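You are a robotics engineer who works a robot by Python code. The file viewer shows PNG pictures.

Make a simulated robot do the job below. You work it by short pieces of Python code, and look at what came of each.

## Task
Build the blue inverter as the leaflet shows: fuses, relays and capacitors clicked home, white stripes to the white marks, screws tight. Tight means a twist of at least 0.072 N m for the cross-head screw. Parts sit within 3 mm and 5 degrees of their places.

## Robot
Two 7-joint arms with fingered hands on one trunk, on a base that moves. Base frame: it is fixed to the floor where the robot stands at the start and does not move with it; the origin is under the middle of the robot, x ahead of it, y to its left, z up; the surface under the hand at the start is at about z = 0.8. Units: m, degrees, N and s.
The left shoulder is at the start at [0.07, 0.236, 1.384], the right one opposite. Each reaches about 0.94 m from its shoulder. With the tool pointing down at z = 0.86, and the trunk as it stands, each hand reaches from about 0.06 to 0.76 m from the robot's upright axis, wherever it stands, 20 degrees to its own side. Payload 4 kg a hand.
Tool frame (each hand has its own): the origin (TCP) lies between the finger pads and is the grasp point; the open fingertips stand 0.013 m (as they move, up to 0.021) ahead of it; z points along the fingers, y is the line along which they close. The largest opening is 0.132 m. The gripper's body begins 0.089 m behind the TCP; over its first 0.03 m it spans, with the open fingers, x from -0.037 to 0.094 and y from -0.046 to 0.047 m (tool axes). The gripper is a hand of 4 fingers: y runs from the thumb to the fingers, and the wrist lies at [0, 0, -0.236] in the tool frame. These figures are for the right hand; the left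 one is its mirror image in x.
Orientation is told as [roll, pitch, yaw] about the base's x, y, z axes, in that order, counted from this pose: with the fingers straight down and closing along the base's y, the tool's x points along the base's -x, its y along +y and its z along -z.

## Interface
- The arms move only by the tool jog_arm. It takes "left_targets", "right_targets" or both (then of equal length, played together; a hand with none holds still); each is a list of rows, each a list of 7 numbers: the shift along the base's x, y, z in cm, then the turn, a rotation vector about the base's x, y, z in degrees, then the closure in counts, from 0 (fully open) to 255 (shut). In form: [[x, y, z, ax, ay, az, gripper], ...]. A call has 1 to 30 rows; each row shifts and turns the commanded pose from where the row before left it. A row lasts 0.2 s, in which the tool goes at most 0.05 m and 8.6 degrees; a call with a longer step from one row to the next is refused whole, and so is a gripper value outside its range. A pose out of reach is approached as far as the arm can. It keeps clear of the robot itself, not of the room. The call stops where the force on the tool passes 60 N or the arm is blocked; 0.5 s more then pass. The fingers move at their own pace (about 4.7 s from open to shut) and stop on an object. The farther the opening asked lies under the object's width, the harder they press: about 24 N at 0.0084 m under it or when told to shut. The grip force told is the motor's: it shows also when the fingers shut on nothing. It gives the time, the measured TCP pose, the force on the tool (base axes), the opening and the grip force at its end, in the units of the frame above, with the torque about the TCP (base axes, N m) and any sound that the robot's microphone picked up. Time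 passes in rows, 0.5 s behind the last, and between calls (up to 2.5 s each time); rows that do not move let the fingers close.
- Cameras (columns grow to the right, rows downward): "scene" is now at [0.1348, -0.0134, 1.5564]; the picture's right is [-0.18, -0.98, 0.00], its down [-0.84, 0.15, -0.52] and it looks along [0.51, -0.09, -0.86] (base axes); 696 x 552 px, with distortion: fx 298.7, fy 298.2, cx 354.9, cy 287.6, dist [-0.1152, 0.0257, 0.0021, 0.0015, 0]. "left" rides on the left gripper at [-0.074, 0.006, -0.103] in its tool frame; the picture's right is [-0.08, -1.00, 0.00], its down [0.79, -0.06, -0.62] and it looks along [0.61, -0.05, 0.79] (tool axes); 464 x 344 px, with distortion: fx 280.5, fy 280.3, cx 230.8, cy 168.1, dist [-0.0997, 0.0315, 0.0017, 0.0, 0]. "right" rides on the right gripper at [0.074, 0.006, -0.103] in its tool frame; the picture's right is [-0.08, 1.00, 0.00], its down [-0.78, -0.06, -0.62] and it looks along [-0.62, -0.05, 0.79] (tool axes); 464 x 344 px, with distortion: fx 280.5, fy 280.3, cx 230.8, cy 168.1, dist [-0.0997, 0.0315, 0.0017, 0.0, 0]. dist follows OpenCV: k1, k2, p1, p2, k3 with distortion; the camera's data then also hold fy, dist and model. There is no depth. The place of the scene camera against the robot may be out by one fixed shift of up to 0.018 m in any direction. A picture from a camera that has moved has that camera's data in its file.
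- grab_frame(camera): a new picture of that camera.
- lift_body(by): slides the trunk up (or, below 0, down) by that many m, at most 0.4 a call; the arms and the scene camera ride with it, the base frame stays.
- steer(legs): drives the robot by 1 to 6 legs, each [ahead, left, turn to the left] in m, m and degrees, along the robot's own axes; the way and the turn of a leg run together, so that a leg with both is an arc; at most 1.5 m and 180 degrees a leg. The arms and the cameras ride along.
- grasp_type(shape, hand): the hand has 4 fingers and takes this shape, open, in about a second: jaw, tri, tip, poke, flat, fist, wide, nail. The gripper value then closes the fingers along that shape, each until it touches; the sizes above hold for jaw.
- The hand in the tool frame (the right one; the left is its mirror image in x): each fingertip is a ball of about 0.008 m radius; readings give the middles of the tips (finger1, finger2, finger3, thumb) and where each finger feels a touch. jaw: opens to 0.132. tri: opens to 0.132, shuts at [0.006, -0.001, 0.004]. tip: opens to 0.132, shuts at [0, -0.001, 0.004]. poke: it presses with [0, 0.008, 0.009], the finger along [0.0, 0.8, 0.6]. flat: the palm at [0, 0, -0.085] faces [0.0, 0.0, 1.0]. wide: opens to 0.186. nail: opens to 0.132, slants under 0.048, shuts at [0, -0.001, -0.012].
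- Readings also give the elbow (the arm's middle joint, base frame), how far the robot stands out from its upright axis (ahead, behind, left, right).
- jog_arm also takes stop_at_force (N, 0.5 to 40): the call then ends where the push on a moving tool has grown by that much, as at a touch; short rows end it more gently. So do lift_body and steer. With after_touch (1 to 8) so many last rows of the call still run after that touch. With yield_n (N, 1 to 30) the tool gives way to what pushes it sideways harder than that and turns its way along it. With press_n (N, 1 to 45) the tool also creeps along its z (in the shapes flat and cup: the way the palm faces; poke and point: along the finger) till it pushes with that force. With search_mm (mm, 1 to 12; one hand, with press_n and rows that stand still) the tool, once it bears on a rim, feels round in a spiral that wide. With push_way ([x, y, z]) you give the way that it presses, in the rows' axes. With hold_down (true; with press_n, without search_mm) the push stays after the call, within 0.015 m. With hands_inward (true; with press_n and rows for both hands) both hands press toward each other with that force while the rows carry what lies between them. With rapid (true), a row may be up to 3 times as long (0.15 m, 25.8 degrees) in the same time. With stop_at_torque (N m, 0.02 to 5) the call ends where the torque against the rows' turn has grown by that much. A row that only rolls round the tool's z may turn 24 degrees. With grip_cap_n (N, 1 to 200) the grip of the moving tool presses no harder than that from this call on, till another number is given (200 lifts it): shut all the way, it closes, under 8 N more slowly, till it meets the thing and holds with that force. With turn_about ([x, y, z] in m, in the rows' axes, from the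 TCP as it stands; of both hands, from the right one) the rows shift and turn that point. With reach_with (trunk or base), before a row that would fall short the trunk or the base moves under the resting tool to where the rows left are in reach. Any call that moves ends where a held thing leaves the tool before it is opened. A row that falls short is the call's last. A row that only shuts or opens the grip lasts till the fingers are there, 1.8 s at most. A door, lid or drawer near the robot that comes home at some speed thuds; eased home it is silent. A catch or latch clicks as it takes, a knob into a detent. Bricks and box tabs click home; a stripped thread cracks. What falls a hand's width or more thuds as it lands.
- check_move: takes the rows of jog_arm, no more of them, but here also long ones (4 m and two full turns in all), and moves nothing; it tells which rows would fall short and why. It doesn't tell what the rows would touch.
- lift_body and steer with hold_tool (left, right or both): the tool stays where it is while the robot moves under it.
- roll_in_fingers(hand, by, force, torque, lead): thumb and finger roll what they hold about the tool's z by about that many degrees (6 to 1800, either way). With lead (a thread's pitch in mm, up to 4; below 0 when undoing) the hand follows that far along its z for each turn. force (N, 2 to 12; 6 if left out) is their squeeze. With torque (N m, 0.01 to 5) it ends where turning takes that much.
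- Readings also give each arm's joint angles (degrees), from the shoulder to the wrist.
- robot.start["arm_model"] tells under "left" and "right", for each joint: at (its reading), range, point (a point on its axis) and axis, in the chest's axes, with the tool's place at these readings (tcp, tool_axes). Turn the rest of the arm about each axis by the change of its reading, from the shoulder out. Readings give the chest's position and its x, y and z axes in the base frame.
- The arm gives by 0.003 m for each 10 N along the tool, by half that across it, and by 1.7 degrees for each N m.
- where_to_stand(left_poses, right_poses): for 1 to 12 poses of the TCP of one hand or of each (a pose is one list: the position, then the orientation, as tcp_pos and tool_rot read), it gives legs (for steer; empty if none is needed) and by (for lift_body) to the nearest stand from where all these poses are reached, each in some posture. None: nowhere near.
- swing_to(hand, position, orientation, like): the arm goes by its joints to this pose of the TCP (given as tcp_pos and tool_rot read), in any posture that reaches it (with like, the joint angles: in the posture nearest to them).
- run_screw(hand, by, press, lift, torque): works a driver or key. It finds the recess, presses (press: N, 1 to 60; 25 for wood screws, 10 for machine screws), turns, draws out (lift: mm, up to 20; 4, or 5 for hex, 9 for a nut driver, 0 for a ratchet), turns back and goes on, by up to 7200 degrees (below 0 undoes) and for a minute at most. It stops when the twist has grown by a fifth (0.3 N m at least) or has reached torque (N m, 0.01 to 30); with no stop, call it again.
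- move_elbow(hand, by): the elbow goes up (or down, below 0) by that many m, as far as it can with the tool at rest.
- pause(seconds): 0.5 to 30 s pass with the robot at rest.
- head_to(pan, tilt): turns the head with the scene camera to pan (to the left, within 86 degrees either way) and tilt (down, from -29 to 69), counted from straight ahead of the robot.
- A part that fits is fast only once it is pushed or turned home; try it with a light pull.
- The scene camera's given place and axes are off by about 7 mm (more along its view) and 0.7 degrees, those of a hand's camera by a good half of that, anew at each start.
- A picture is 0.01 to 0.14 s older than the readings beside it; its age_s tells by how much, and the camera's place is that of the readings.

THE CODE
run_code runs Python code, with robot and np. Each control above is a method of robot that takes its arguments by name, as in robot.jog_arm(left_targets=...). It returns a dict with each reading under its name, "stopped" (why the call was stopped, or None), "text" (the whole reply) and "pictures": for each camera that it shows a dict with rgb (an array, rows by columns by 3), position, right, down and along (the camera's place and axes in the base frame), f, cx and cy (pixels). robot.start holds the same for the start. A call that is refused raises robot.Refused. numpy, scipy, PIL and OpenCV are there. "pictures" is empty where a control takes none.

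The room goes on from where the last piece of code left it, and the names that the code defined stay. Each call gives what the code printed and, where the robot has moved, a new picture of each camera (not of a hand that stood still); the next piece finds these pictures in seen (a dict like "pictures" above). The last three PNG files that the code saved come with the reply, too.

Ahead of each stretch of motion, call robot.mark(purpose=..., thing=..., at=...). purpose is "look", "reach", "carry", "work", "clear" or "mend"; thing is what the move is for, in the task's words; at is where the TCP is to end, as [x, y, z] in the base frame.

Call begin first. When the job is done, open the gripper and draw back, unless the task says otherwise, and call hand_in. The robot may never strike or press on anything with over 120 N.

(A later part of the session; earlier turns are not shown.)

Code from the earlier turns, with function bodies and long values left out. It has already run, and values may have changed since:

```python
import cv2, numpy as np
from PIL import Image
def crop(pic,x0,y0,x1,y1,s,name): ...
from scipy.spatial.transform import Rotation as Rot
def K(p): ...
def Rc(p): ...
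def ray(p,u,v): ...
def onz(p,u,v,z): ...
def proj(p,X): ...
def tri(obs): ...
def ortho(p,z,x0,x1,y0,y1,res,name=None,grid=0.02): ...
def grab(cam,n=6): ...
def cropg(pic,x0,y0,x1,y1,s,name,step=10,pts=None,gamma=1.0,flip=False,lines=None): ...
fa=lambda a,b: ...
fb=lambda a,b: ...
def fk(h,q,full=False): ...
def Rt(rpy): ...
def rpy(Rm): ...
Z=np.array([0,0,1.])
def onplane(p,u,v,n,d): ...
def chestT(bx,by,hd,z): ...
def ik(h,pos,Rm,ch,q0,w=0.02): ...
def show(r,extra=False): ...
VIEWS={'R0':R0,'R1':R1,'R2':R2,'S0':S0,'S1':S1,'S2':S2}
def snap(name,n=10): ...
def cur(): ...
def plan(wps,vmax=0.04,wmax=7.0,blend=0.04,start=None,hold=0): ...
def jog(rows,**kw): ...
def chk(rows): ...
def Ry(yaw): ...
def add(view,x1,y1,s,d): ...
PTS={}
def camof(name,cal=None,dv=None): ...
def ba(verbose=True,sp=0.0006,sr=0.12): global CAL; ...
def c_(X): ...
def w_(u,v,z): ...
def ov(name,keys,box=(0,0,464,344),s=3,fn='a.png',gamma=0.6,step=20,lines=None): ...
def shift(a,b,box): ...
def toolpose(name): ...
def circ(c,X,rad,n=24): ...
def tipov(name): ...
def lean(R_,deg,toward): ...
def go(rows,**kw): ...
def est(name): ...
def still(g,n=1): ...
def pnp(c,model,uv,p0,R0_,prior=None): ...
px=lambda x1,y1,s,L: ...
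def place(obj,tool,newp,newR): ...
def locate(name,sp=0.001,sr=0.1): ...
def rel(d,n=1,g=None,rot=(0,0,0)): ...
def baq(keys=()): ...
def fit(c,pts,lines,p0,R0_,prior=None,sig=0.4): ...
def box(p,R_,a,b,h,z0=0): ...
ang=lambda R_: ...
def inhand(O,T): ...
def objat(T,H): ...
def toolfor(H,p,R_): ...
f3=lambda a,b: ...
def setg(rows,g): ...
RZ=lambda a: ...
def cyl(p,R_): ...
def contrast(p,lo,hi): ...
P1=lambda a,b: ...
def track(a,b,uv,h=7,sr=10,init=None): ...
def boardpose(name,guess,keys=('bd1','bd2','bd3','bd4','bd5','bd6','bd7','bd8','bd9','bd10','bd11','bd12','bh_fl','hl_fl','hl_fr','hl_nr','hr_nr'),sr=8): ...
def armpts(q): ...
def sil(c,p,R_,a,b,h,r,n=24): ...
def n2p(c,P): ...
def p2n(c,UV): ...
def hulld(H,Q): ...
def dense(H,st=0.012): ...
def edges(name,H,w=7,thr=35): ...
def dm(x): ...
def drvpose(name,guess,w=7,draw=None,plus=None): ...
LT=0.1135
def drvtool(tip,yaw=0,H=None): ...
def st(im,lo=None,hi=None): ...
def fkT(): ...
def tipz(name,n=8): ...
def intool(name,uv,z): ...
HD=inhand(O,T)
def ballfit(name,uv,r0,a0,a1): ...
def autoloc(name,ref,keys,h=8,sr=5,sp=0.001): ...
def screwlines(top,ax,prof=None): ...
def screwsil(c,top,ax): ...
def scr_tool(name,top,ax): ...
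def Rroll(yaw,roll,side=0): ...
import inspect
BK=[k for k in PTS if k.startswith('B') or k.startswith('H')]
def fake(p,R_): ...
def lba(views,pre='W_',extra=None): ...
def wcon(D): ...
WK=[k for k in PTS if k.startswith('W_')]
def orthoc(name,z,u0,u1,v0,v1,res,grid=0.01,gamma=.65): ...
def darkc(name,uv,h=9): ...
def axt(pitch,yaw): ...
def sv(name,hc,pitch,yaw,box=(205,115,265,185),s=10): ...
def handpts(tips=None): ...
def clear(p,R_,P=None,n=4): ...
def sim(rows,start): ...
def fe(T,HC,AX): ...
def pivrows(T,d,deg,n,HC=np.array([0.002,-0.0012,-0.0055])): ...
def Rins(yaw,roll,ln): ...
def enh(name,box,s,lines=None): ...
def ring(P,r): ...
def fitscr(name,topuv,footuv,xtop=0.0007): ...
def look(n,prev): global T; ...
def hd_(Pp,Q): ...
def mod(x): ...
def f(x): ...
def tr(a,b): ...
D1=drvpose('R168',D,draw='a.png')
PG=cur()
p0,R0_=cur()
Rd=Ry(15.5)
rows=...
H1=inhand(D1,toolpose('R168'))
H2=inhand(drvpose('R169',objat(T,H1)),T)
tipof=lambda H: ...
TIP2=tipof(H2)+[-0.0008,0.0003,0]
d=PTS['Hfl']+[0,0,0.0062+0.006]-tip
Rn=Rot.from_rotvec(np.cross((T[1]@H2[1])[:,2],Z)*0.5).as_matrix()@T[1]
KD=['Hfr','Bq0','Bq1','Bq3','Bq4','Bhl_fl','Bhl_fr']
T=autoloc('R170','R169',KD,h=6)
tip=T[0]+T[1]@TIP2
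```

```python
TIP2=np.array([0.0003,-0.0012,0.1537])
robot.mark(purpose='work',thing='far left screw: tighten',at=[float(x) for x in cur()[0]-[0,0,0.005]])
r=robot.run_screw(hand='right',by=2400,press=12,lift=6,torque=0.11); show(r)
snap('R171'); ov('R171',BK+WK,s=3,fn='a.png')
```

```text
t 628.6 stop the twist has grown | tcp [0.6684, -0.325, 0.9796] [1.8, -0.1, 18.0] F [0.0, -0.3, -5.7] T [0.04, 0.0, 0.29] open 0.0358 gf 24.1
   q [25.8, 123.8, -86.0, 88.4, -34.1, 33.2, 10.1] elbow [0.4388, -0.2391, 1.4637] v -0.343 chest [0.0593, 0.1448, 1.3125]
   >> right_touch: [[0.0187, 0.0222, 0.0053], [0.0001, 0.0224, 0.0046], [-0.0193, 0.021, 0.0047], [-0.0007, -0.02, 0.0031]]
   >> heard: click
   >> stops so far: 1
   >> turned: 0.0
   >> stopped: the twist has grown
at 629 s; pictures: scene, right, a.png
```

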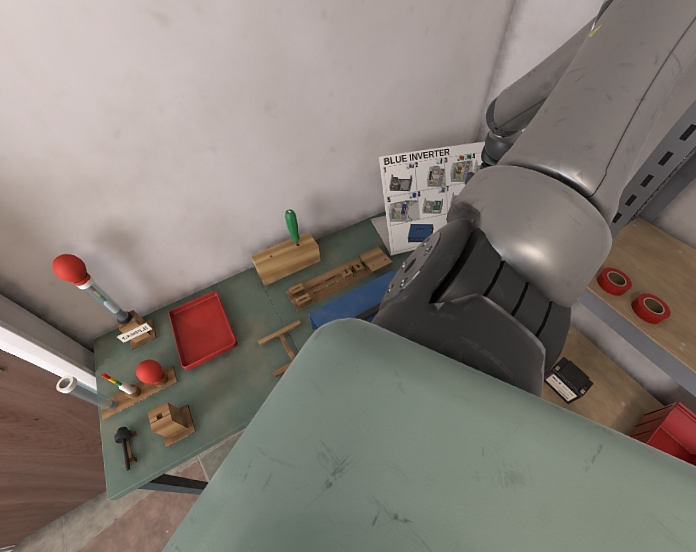

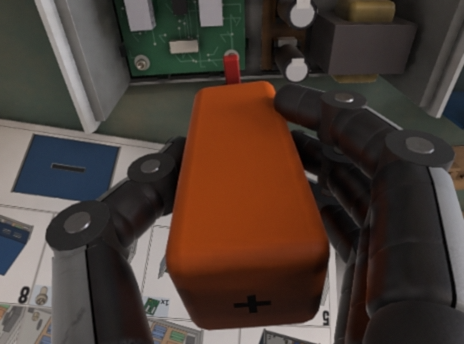

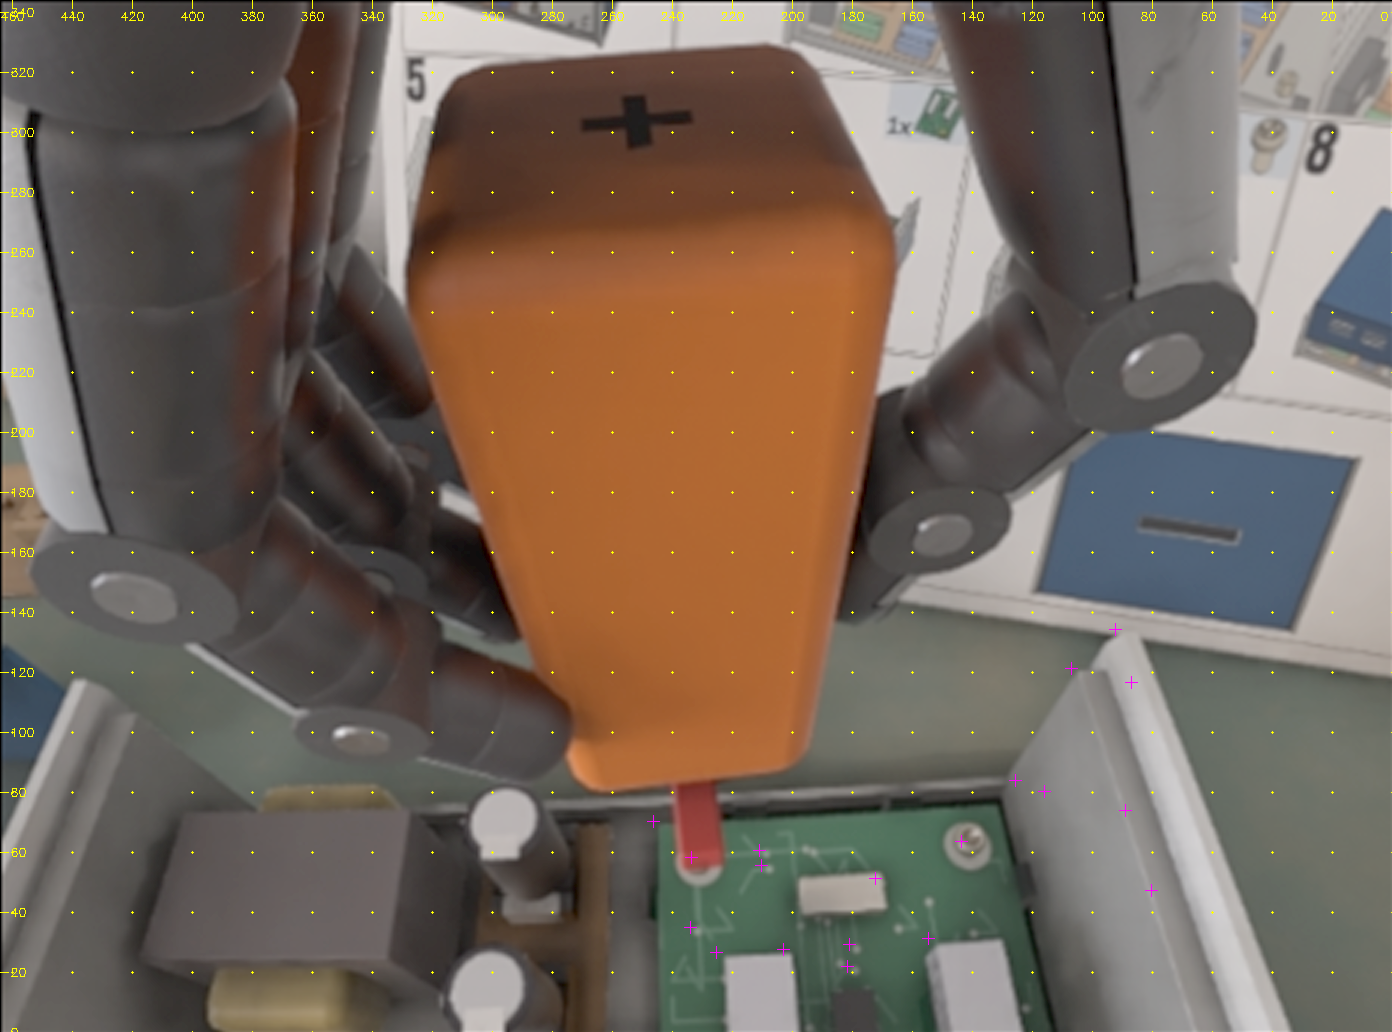

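```python
robot.mark(purpose='carry',thing='electric screwdriver to the far right screw',at=[float(x) for x in PTS['Hfr']+[0,0,0.165]])
R0_=cur()[1]
r=jog(rel([0,0,0.001],2,rot=-R0_[:,2]*3)+rel([0,0,0.004],3)+rel([0,0,0.02],4),stop_at_force=10)
snap('R172'); T=toolpose('R172'); H3=inhand(drvpose('R172',objat(T,H2),draw='b.png'),T); print(tipof(H3)); ov('R172',BK+WK,(90,0,380,130),5,fn='a.png')
```

```text
t 630.8 stop None | tcp [0.6688, -0.3251, 1.004] [1.9, -0.2, 20.0] F [-0.6, 0.5, -2.2] T [0.01, 0.01, -0.01] open 0.0358 gf 24.2
   q [24.4, 126.6, -84.2, 89.2, -34.8, 35.3, 7.7] elbow [0.4335, -0.2333, 1.4787] v -0.336 chest [0.059, 0.145, 1.3125]
   >> right_touch: [[0.0194, 0.0206, 0.0048], [-0.0006, 0.0219, 0.0042], [-0.0189, 0.0208, 0.0057], [-0.0003, -0.0207, 0.0031]]
   >> right joints allow a turn about the tool's z of: [190.0, -240.0]
   >> stops so far: 1
R172 n 172 med 0.30 bottom [ 0.5584 -0.489   0.9648] [ 0.53 -0.69  5.82] | in hand [-0.2  0.6 39.9] [ 1.41 -0.32 -1.16]
[-0.0009 -0.0022  0.1533]
at 631 s; pictures: scene, right, b.png, a.png
```

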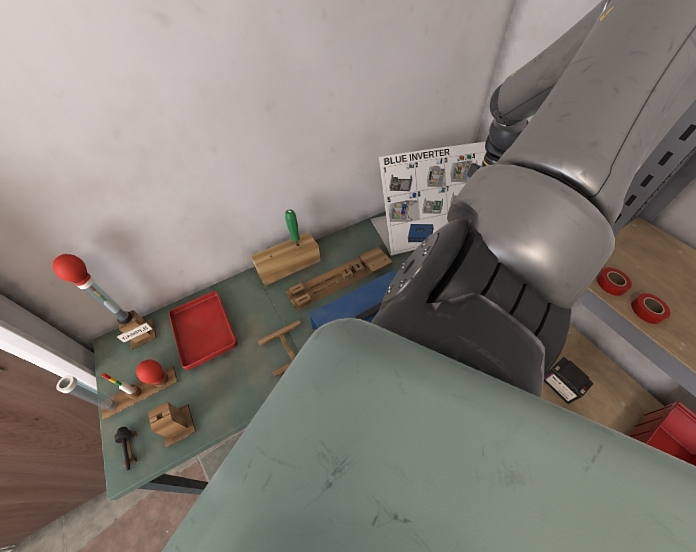

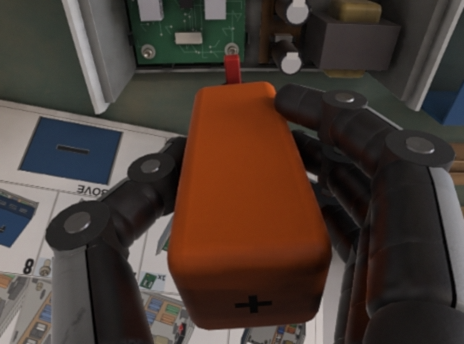

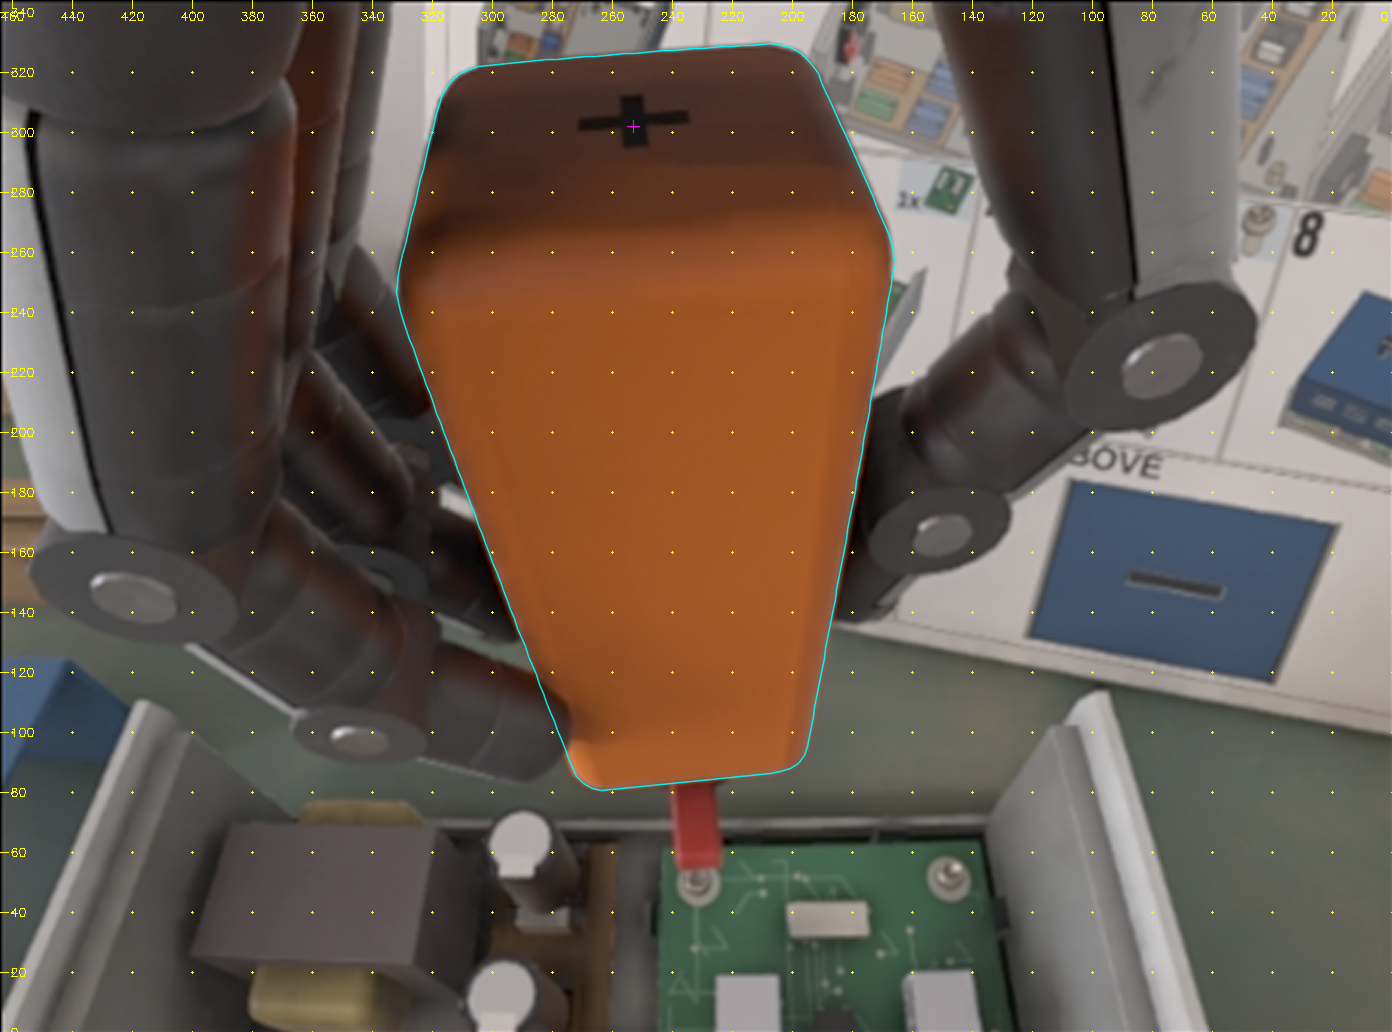

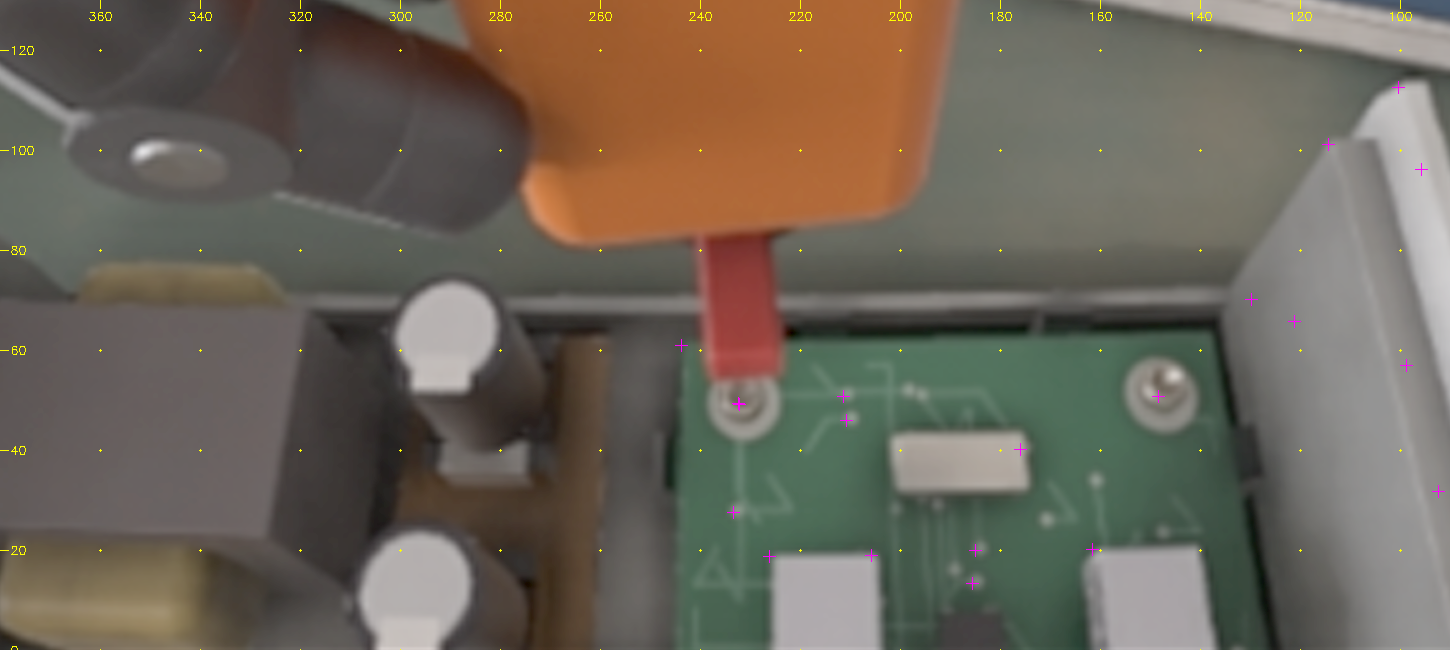

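```python
T1=autoloc('R171','R170',KD[1:],h=6); s1=T1[1].T@(PTS['Hfl']+[0,0,0.001]-T1[0]); print('seat in tool',np.round(s1,4))
T=autoloc('R172','R169',KD,h=6)
TIP2=np.r_[(s1[:2]*2+tipof(H3)[:2])/3,0.1534]; print(TIP2)
Rn=Rot.from_rotvec(np.cross((T[1]@H3[1])[:,2],Z)*0.8).as_matrix()@T[1]; p=PTS['Hfr']+[0,0,0.0122]-Rn@TIP2
r=go(plan([(p+[0,0,0.014],Rn,None),(p,Rn,None)],vmax=0.015,blend=0.008,start=T))
snap('R173'); ov('R173',BK+WK,(90,0,380,130),5,fn='a.png')
T=autoloc('R173','R172',['Bq0','Bq1','Bq3','Bq4','Bhl_fl'],h=5); print(np.round(c_(T[0]+T[1]@TIP2-PTS['Hfr']),4))
```

```text
R171 located [0.3 2.  0.2] [ 0.07 -0.05  0.03] rms 0.24 vs tcp reading [ 0.8  3.1 -0.8]
seat in tool [-0.0002 -0.0019  0.1511]
R172 located [-0.5  0.6 -0. ] [0.04 0.01 0.01] rms 0.22 vs tcp reading [-0.4  1.8  0.6]
[-0.0004 -0.002   0.1534]
t 632.9 stop None | tcp [0.6916, -0.4011, 0.9924] [1.7, 0.2, 20.7] F [0.0, 0.3, -3.6] T [-0.01, 0.01, 0.0] open 0.0358 gf 24.0
   q [22.3, 117.8, -90.1, 69.5, -31.4, 45.4, 1.3] elbow [0.4642, -0.2369, 1.4376] v -0.347 chest [0.0593, 0.1447, 1.3125]
   >> right_touch: [[0.0185, 0.022, 0.0061], [0.0, 0.0217, 0.0048], [-0.0186, 0.0212, 0.0047], [0.0002, -0.0203, 0.0029]]
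   >> right joints allow a turn about the tool's z of: [200.0, -250.0]
   >> stops so far: 1
R173 located [ 1.3  0.2 -0.3] [ 0.03 -0.05 -0.01] rms 0.37 vs tcp reading [-1.4  2.3 -0.6]
[-0.0006  0.0007  0.0115]
at 633 s; pictures: scene, right, a.png
```

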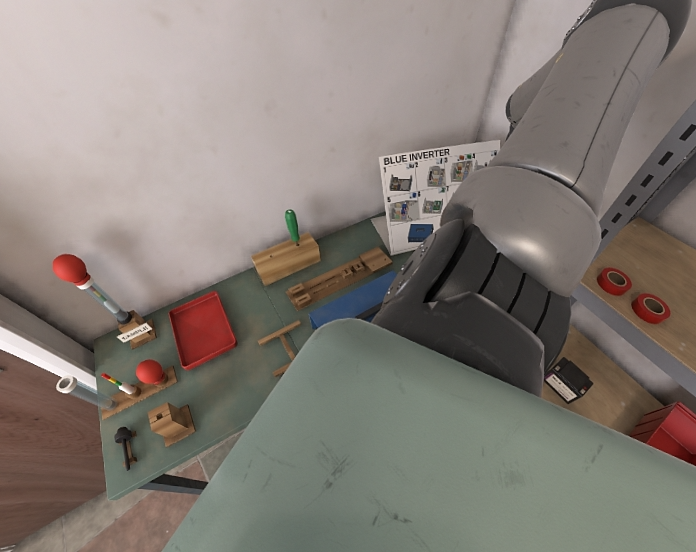

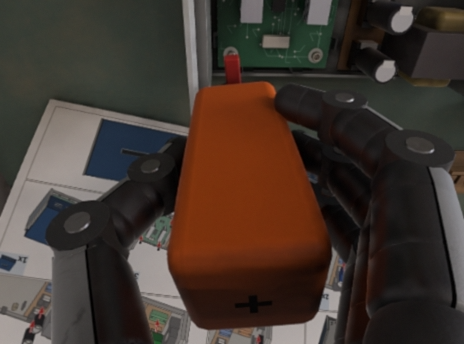

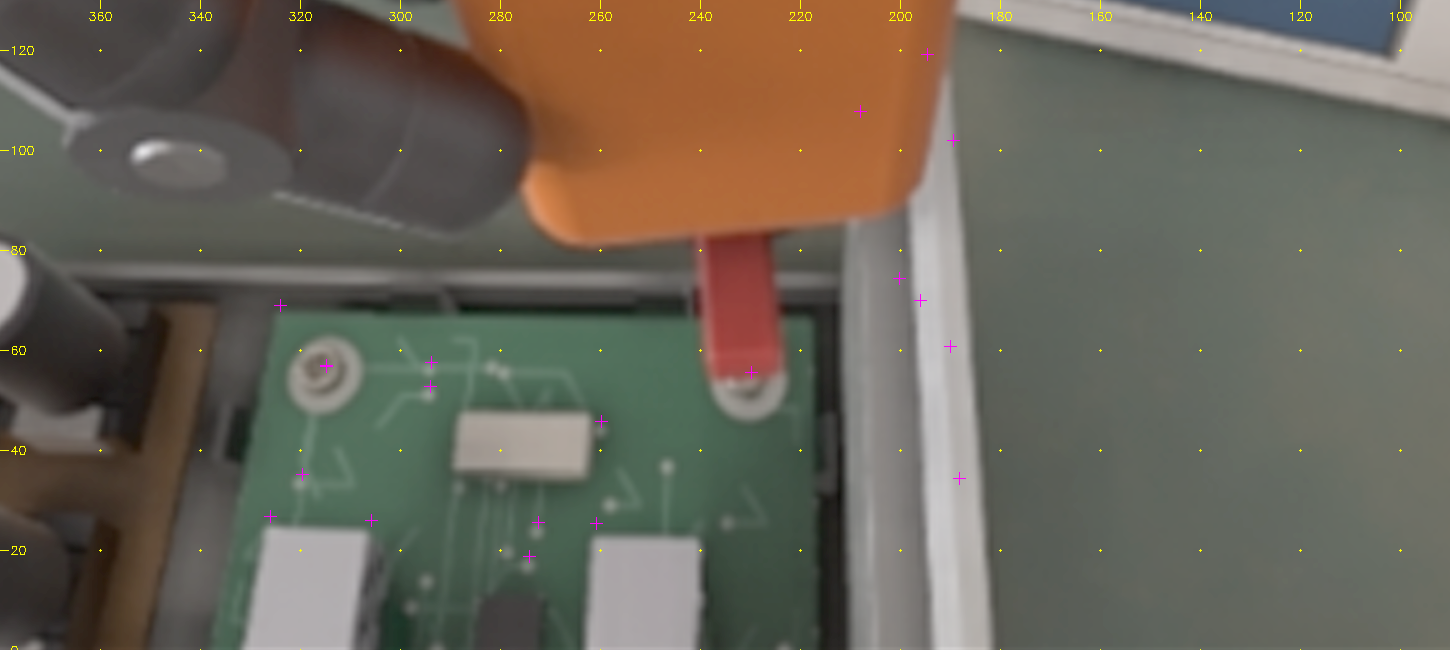

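```python
robot.mark(purpose='work',thing='far right screw: tighten',at=[float(x) for x in cur()[0]-[0,0,0.01]])
r=robot.run_screw(hand='right',by=2400,press=12,lift=6,torque=0.11); show(r)
snap('R174'); T=autoloc('R174','R173',['Bq0','Bq1','Bq3','Bq4','Bhl_fl'],h=5); print('seat in tool',np.round(T[1].T@(PTS['Hfr']+[0,0,0.001]-T[0]),4))
H4=inhand(drvpose('R174',objat(T,H3)),T); ov('R174',BK+WK,(90,0,380,130),5,fn='a.png')
```

```text
t 654.5 stop the twist has grown | tcp [0.6933, -0.4022, 0.9782] [2.2, 0.6, 22.9] F [0.6, 0.7, -5.0] T [0.09, 0.0, 0.24] open 0.0362 gf 23.5
   q [21.4, 115.6, -90.7, 67.2, -30.3, 46.3, -0.4] elbow [0.4707, -0.238, 1.4236] v -0.350 chest [0.0595, 0.1447, 1.3125]
   >> right_touch: [[0.0197, 0.0209, 0.0054], [0.0004, 0.0221, 0.0051], [-0.0187, 0.0215, 0.0045], [-0.0001, -0.0199, 0.0036]]
   >> heard: click
   >> stops so far: 1
   >> turned: 0.0
   >> stopped: the twist has grown
R174 located [-0.3  0.8 -0.5] [0.05 0.02 0.01] rms 0.42 vs tcp reading [-0.6  1.7  1.7]
seat in tool [-0.0008 -0.0016  0.1521]
R174 n 170 med 0.34 bottom [ 0.5603 -0.5686  0.9401] [1.28 0.04 9.87] | in hand [-0.5  0.9 39.9] [ 0.95 -0.62 -2.43]
at 655 s; pictures: scene, right, a.png
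```

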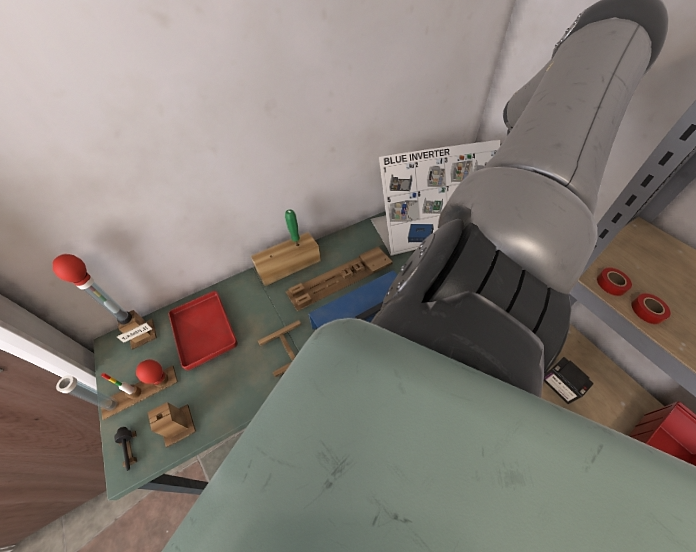

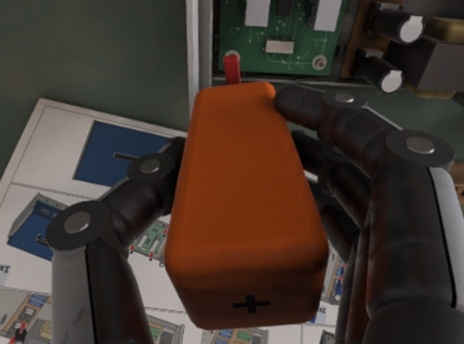

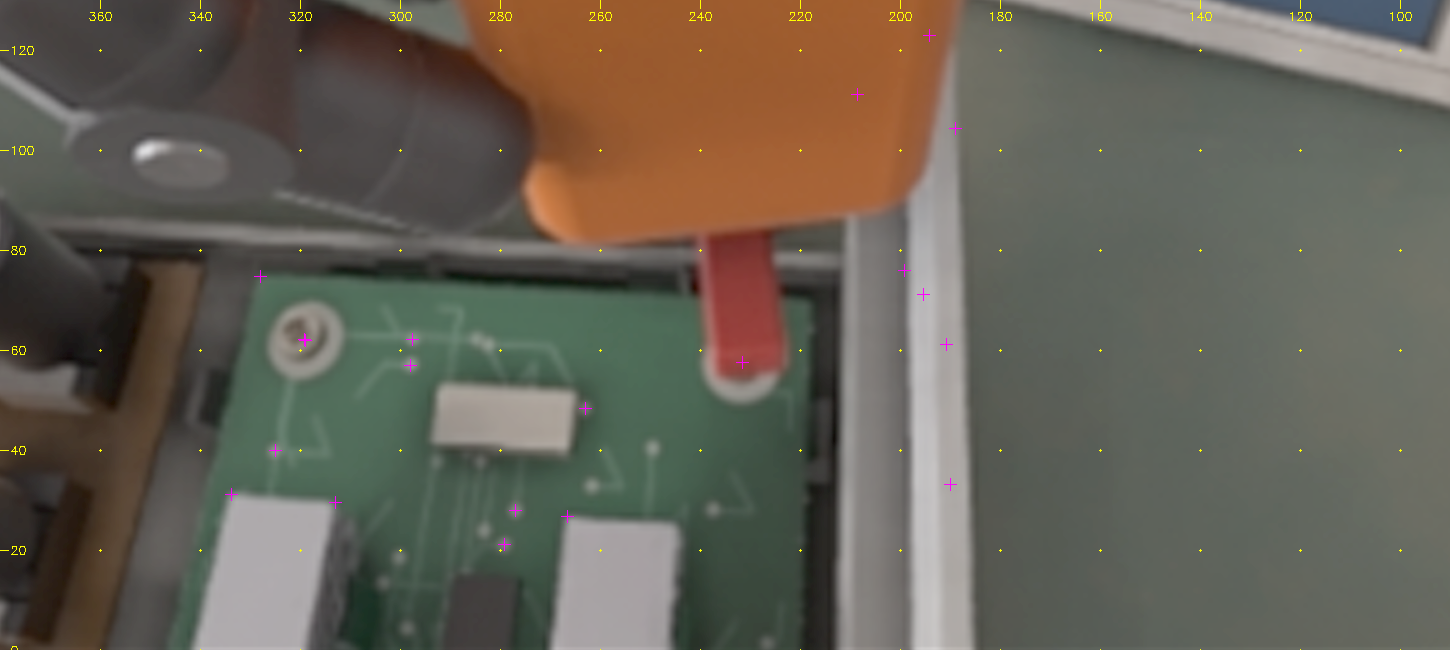

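```python
robot.mark(purpose='carry',thing='electric screwdriver to the near left screw',at=[float(x) for x in PTS['Hnl']+[0,0,0.17]])
R0_=cur()[1]
r=jog(rel([0,0,0.001],2,rot=-R0_[:,2]*3)+rel([0,0,0.004],3)+rel([0,0,0.008],2),stop_at_force=10)
Rn=Rot.from_euler('z',66,degrees=True).as_matrix()@cur()[1]; Rn=Rot.from_rotvec(np.cross((Rn@H4[1])[:,2],Z)*0.8).as_matrix()@Rn
p=PTS['Hnl']+[0,0,0.025]-Rn@TIP2; p0=cur()[0]
if not r['stopped']: r=go(plan([(np.r_[p0[:2],1.04],None,None),(np.r_[p[:2],1.04],Rn,None),(p,Rn,None)],vmax=0.025,wmax=7,blend=0.015))
snap('R175'); ov('R175',BK+WK,(90,0,380,130),5,fn='a.png'); T=toolpose('R175'); H5=inhand(drvpose('R175',objat(T,H4)),T); print(tipof(H5))
```

```text
t 656.4 stop None | tcp [0.6928, -0.4023, 0.9927] [2.1, 0.3, 25.5] F [-0.1, 0.5, -3.5] T [0.01, 0.01, 0.0] open 0.0358 gf 23.7
   q [20.1, 117.3, -89.7, 68.3, -30.0, 47.0, -2.6] elbow [0.4693, -0.2334, 1.4364] v -0.345 chest [0.0594, 0.1448, 1.3125]
   >> right_touch: [[0.0188, 0.0213, 0.0053], [0.0003, 0.0222, 0.0046], [-0.0189, 0.0205, 0.0046], [-0.0005, -0.0206, 0.0029]]
   >> right joints allow a turn about the tool's z of: [210.0, -250.0]
   >> stops so far: 1
t 659.9 stop None | tcp [0.5381, -0.3546, 1.0051] [1.4, 0.8, 91.2] F [0.1, -0.2, -2.1] T [-0.01, 0.01, 0.0] open 0.0358 gf 23.7
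   q [13.3, 137.5, -102.2, 107.3, -7.4, 28.7, -58.8] elbow [0.4136, -0.195, 1.5401] v -0.294 chest [0.0592, 0.1442, 1.3121]
   >> right_touch: [[0.0198, 0.0206, 0.005], [-0.0002, 0.0222, 0.0059], [-0.0192, 0.0219, 0.005], [-0.0005, -0.0202, 0.0028]]
   >> right joints allow a turn about the tool's z of: [260.0, -130.0]
   >> stops so far: 1
R175 n 179 med 0.27 bottom [ 0.4245 -0.4821  0.966 ] [-0.1   0.4  76.79] | in hand [-0.2  0.5 39.5] [ 1.38 -0.4  -1.1 ]
[-0.001  -0.0023  0.1529]
at 660 s; pictures: scene, right, a.png
```

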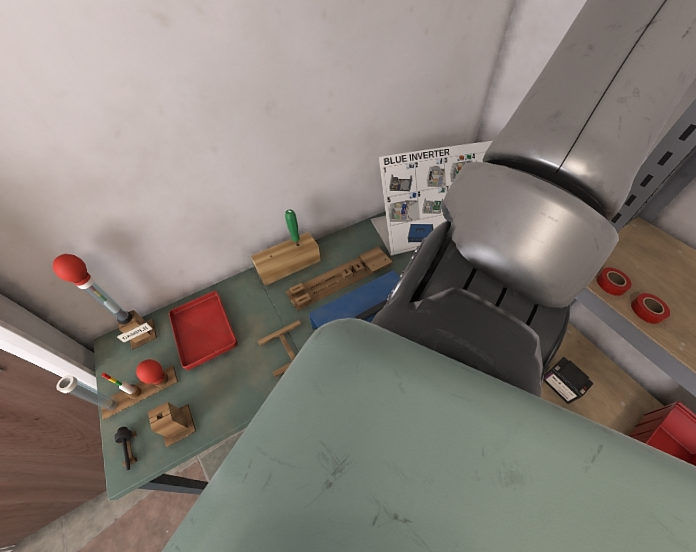

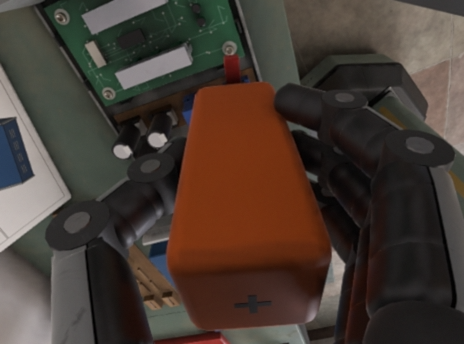

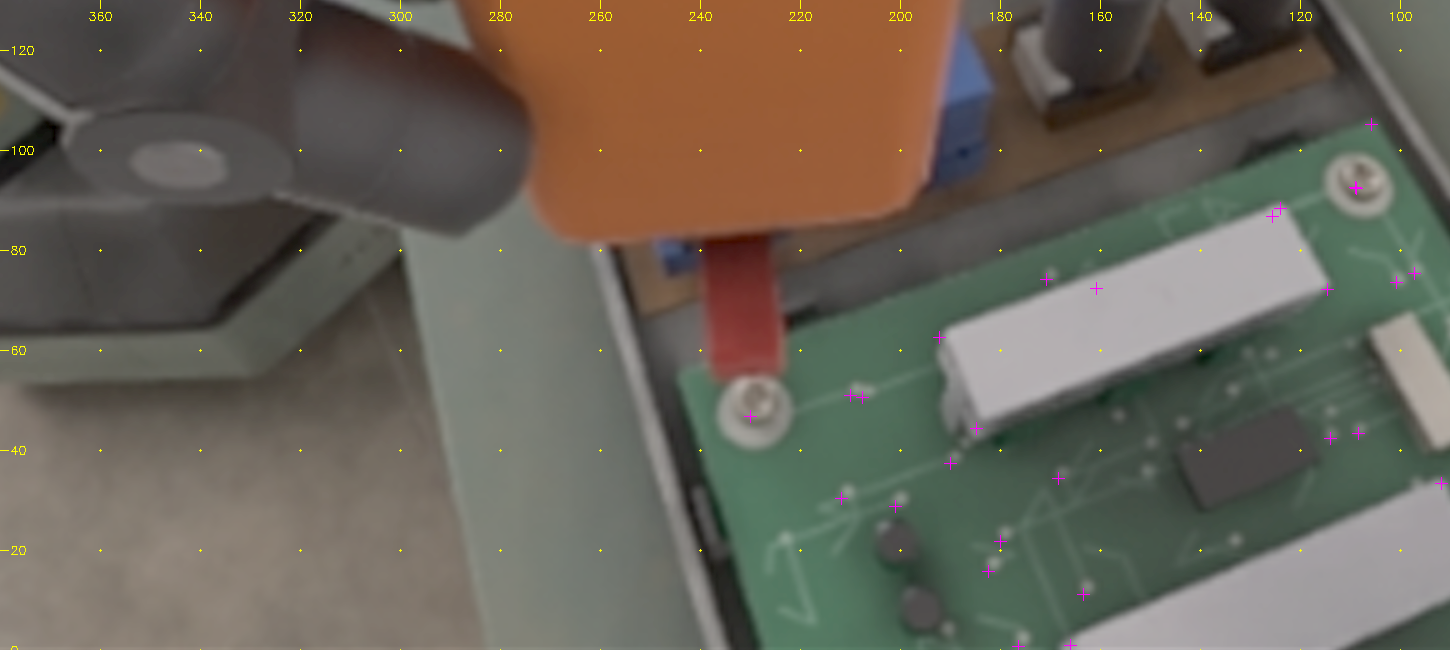

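```python
add('R175',380,130,5,{'Hnl':(755,411),'Bbd11':(847,491),'Bbd3':(900,499),'Bbd4':(1006,533),'Bbd5':(994,563),'Bbd7':(1087,586),'Bbd14':(1050,274),'Bq4':(1331,435),'Bq1':(1399,280),'Hfl':(1359,185),'Bhl_nl':(946,331),'Bhl_fr':(1331,283)})
T=locate('R175'); X,e=tri([(camof('R175'),380-757/5,130-398/5),(camof('R165'),221-296/16,54-234/16),(camof('R164'),180.3,153.3)]); print(np.round(c_(X-PTS['Hnl']),4),e)
TIP2=np.array([-0.0007,-0.0021,0.153]); hn=np.r_[(X[:2]+PTS['Hnl'][:2])/2,0.8335]
d=hn+[0,0,0.006]-(T[0]+T[1]@TIP2); print(c_(d))
r=go(plan([(T[0]+d,T[1],None)],vmax=0.005,start=T),stop_at_force=4)
snap('R176'); KE=['Bbd11','Bbd3','Bbd4','Bbd5','Bbd7','Bbd14','Bq4','Bq1','Hfl','Bhl_nl','Bhl_fr']; T=autoloc('R176','R175',KE,h=6); print(np.round(c_(T[0]+T[1]@TIP2-hn),4))
```

```text
R175 located [-1.1 -1.1  0.7] [-0.03  0.    0.06] rms 0.23 vs tcp reading [0.2 2.8 0.9]
[0.0005 0.0006 0.0065] [array([0.2, 0.1]), array([0.1, 0.4]), array([-0.4, -0.6])]
[ 0.0009 -0.0018 -0.0135]
t 661.3 stop None | tcp [0.5394, -0.3555, 0.9913] [1.5, 0.6, 91.1] F [0.0, -1.1, -3.4] T [-0.03, 0.01, -0.01] open 0.0358 gf 24.2
   q [13.9, 135.5, -102.7, 106.4, -7.2, 27.6, -58.7] elbow [0.416, -0.2039, 1.5319] v -0.303 chest [0.0592, 0.1441, 1.312]
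   >> right_touch: [[0.0188, 0.0205, 0.005], [0.0004, 0.0218, 0.0045], [-0.0186, 0.0212, 0.0056], [0.0007, -0.0195, 0.003]]
   >> right joints allow a turn about the tool's z of: [260.0, -130.0]
   >> stops so far: 1
R176 located [-1.2  0.5  0.8] [0.03 0.   0.08] rms 0.27 vs tcp reading [0.5 2.2 1. ]
[0.0004 0.0002 0.0058]
at 661 s; pictures: scene, right
```

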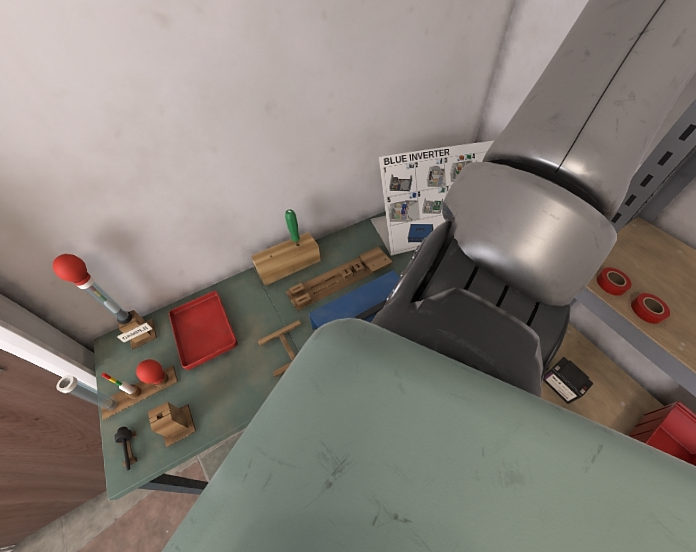

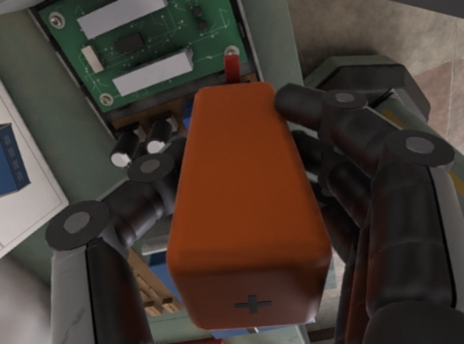

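```python
robot.mark(purpose='work',thing='near left screw: tighten',at=[float(x) for x in cur()[0]-[0,0,0.012]])
r=robot.run_screw(hand='right',by=2400,press=12,lift=6,torque=0.11); show(r)
snap('R177'); ov('R177',BK+WK,(90,0,380,130),5,fn='a.png'); T=autoloc('R177','R176',KE,h=6); print('seat in tool',np.round(T[1].T@(PTS['Hnl']+[0,0,0.001]-T[0]),4))
H6=inhand(drvpose('R177',objat(T,H5)),T)
```

```text
t 682.0 stop the twist has grown | tcp [0.5426, -0.3564, 0.9788] [2.4, 1.1, 93.6] F [0.0, 1.0, -3.1] T [0.08, 0.0, 0.26] open 0.0358 gf 23.7
   q [12.9, 133.1, -102.3, 105.0, -7.1, 27.2, -60.2] elbow [0.4307, -0.2062, 1.5188] v -0.309 chest [0.0594, 0.1442, 1.312]
   >> right_touch: [[0.0192, 0.0212, 0.0047], [-0.0003, 0.0217, 0.005], [-0.0187, 0.0213, 0.0047], [0.0003, -0.0204, 0.0023]]
   >> heard: click
   >> stops so far: 1
   >> turned: 0.0
   >> stopped: the twist has grown
R177 located [-0.6  1.3  0.2] [0.05 0.   0.1 ] rms 0.47 vs tcp reading [0.  1.1 1. ]
seat in tool [-0.0032 -0.0013  0.1523]
R177 n 176 med 0.21 bottom [ 0.4257 -0.4868  0.9405] [ 1.31  0.49 80.54] | in hand [-0.8  0.6 39.4] [ 1.21 -1.35 -2.51]
at 682 s; pictures: scene, right, a.png
```

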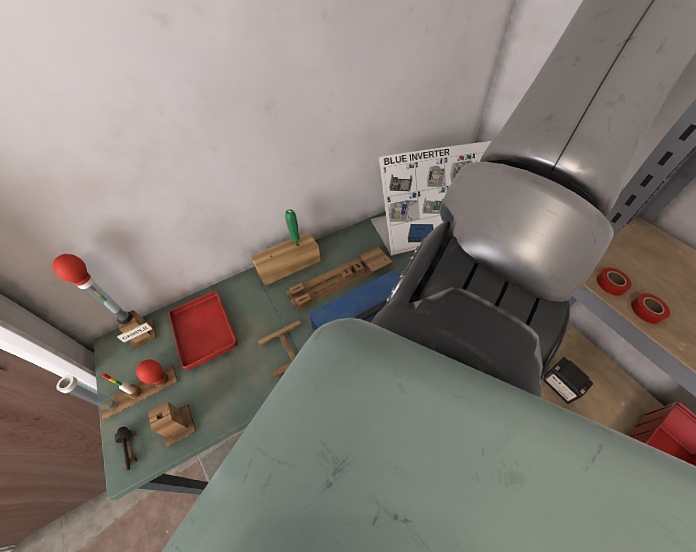

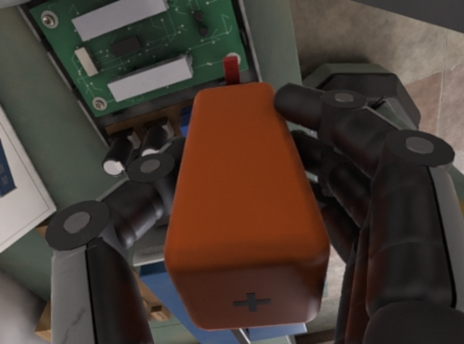

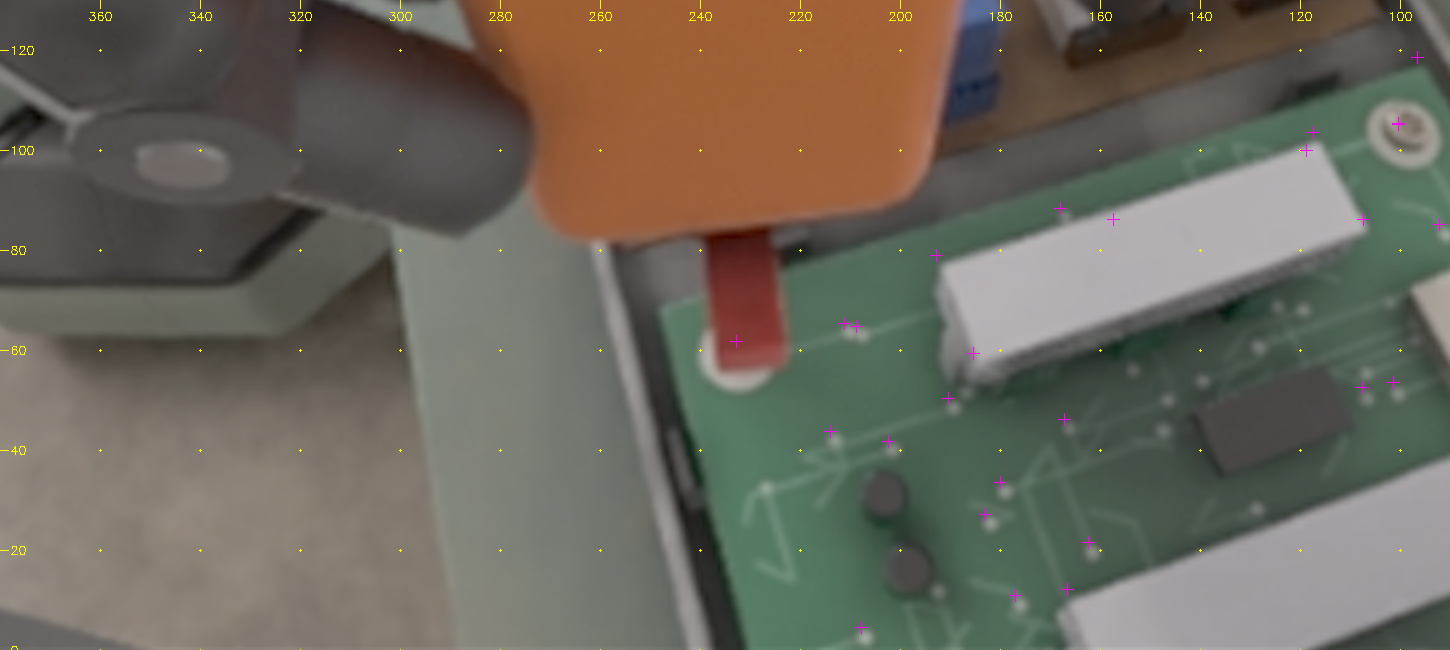

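```python
robot.mark(purpose='carry',thing='electric screwdriver back to its block',at=[float(x) for x in PG[0]])
R0_=cur()[1]
r=jog(rel([0,0,0.001],2,rot=-R0_[:,2]*3)+rel([0,0,0.004],3)+rel([0,0,0.03],6),stop_at_force=10)
snap('R178',20); T=autoloc('R178','R175',KE,h=6); H7=inhand(drvpose('R178',objat(T,H5)),T); print(tipof(H7))
def tile(n,k,h=11,s=16,dz=0.0037):
    uv=proj(camof(n),PTS[k])[0]; b=(uv[0]-h,uv[1]-h,uv[0]+h,uv[1]+h); top=PTS[k]+[0,0,dz]
    L=[proj(camof(n),l) for l in screwlines(top,-Z,[(0,0.0037)])]+[screwsil(camof(n),top,-Z)[1]]
    return np.vstack([cropg(VIEWS[n],*b,s,None,0,gamma=.7,flip=True,lines=l)[:340,:340] for l in (None,L)])
Image.fromarray(np.hstack([tile('R178','Hnl'),tile('R178','Hfl'),tile('R178','Hfr'),tile('R177','Hfr'),tile('R175','Hnl')])).save('a.png')
```

```text
t 684.7 stop None | tcp [0.5423, -0.357, 1.0129] [2.3, 1.0, 96.0] F [0.4, -0.1, -3.8] T [-0.01, -0.02, -0.01] open 0.0362 gf 23.8
   q [11.1, 137.8, -101.1, 106.4, -6.8, 30.4, -62.7] elbow [0.4161, -0.1876, 1.5424] v -0.287 chest [0.0592, 0.1442, 1.312]
   >> right_touch: [[0.0185, 0.0207, 0.0045], [-0.0008, 0.0231, 0.0047], [-0.0196, 0.0207, 0.0046], [-0.0005, -0.0202, 0.0033]]
   >> right joints allow a turn about the tool's z of: [260.0, -130.0]
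   >> stops so far: 1
skip Hfl 0.78
R178 located [0.2 0.2 0.4] [ 0.01 -0.04  0.02] rms 0.37 vs tcp reading [-0.3  1.4  1.9]
R178 n 172 med 0.29 bottom [ 0.4251 -0.4875  0.9755] [ 0.55  0.86 82.03] | in hand [-0.3  0.6 39.4] [ 1.38 -0.72 -1.44]
[-0.0018 -0.0021  0.1528]
at 685 s; pictures: scene, right, a.png
```

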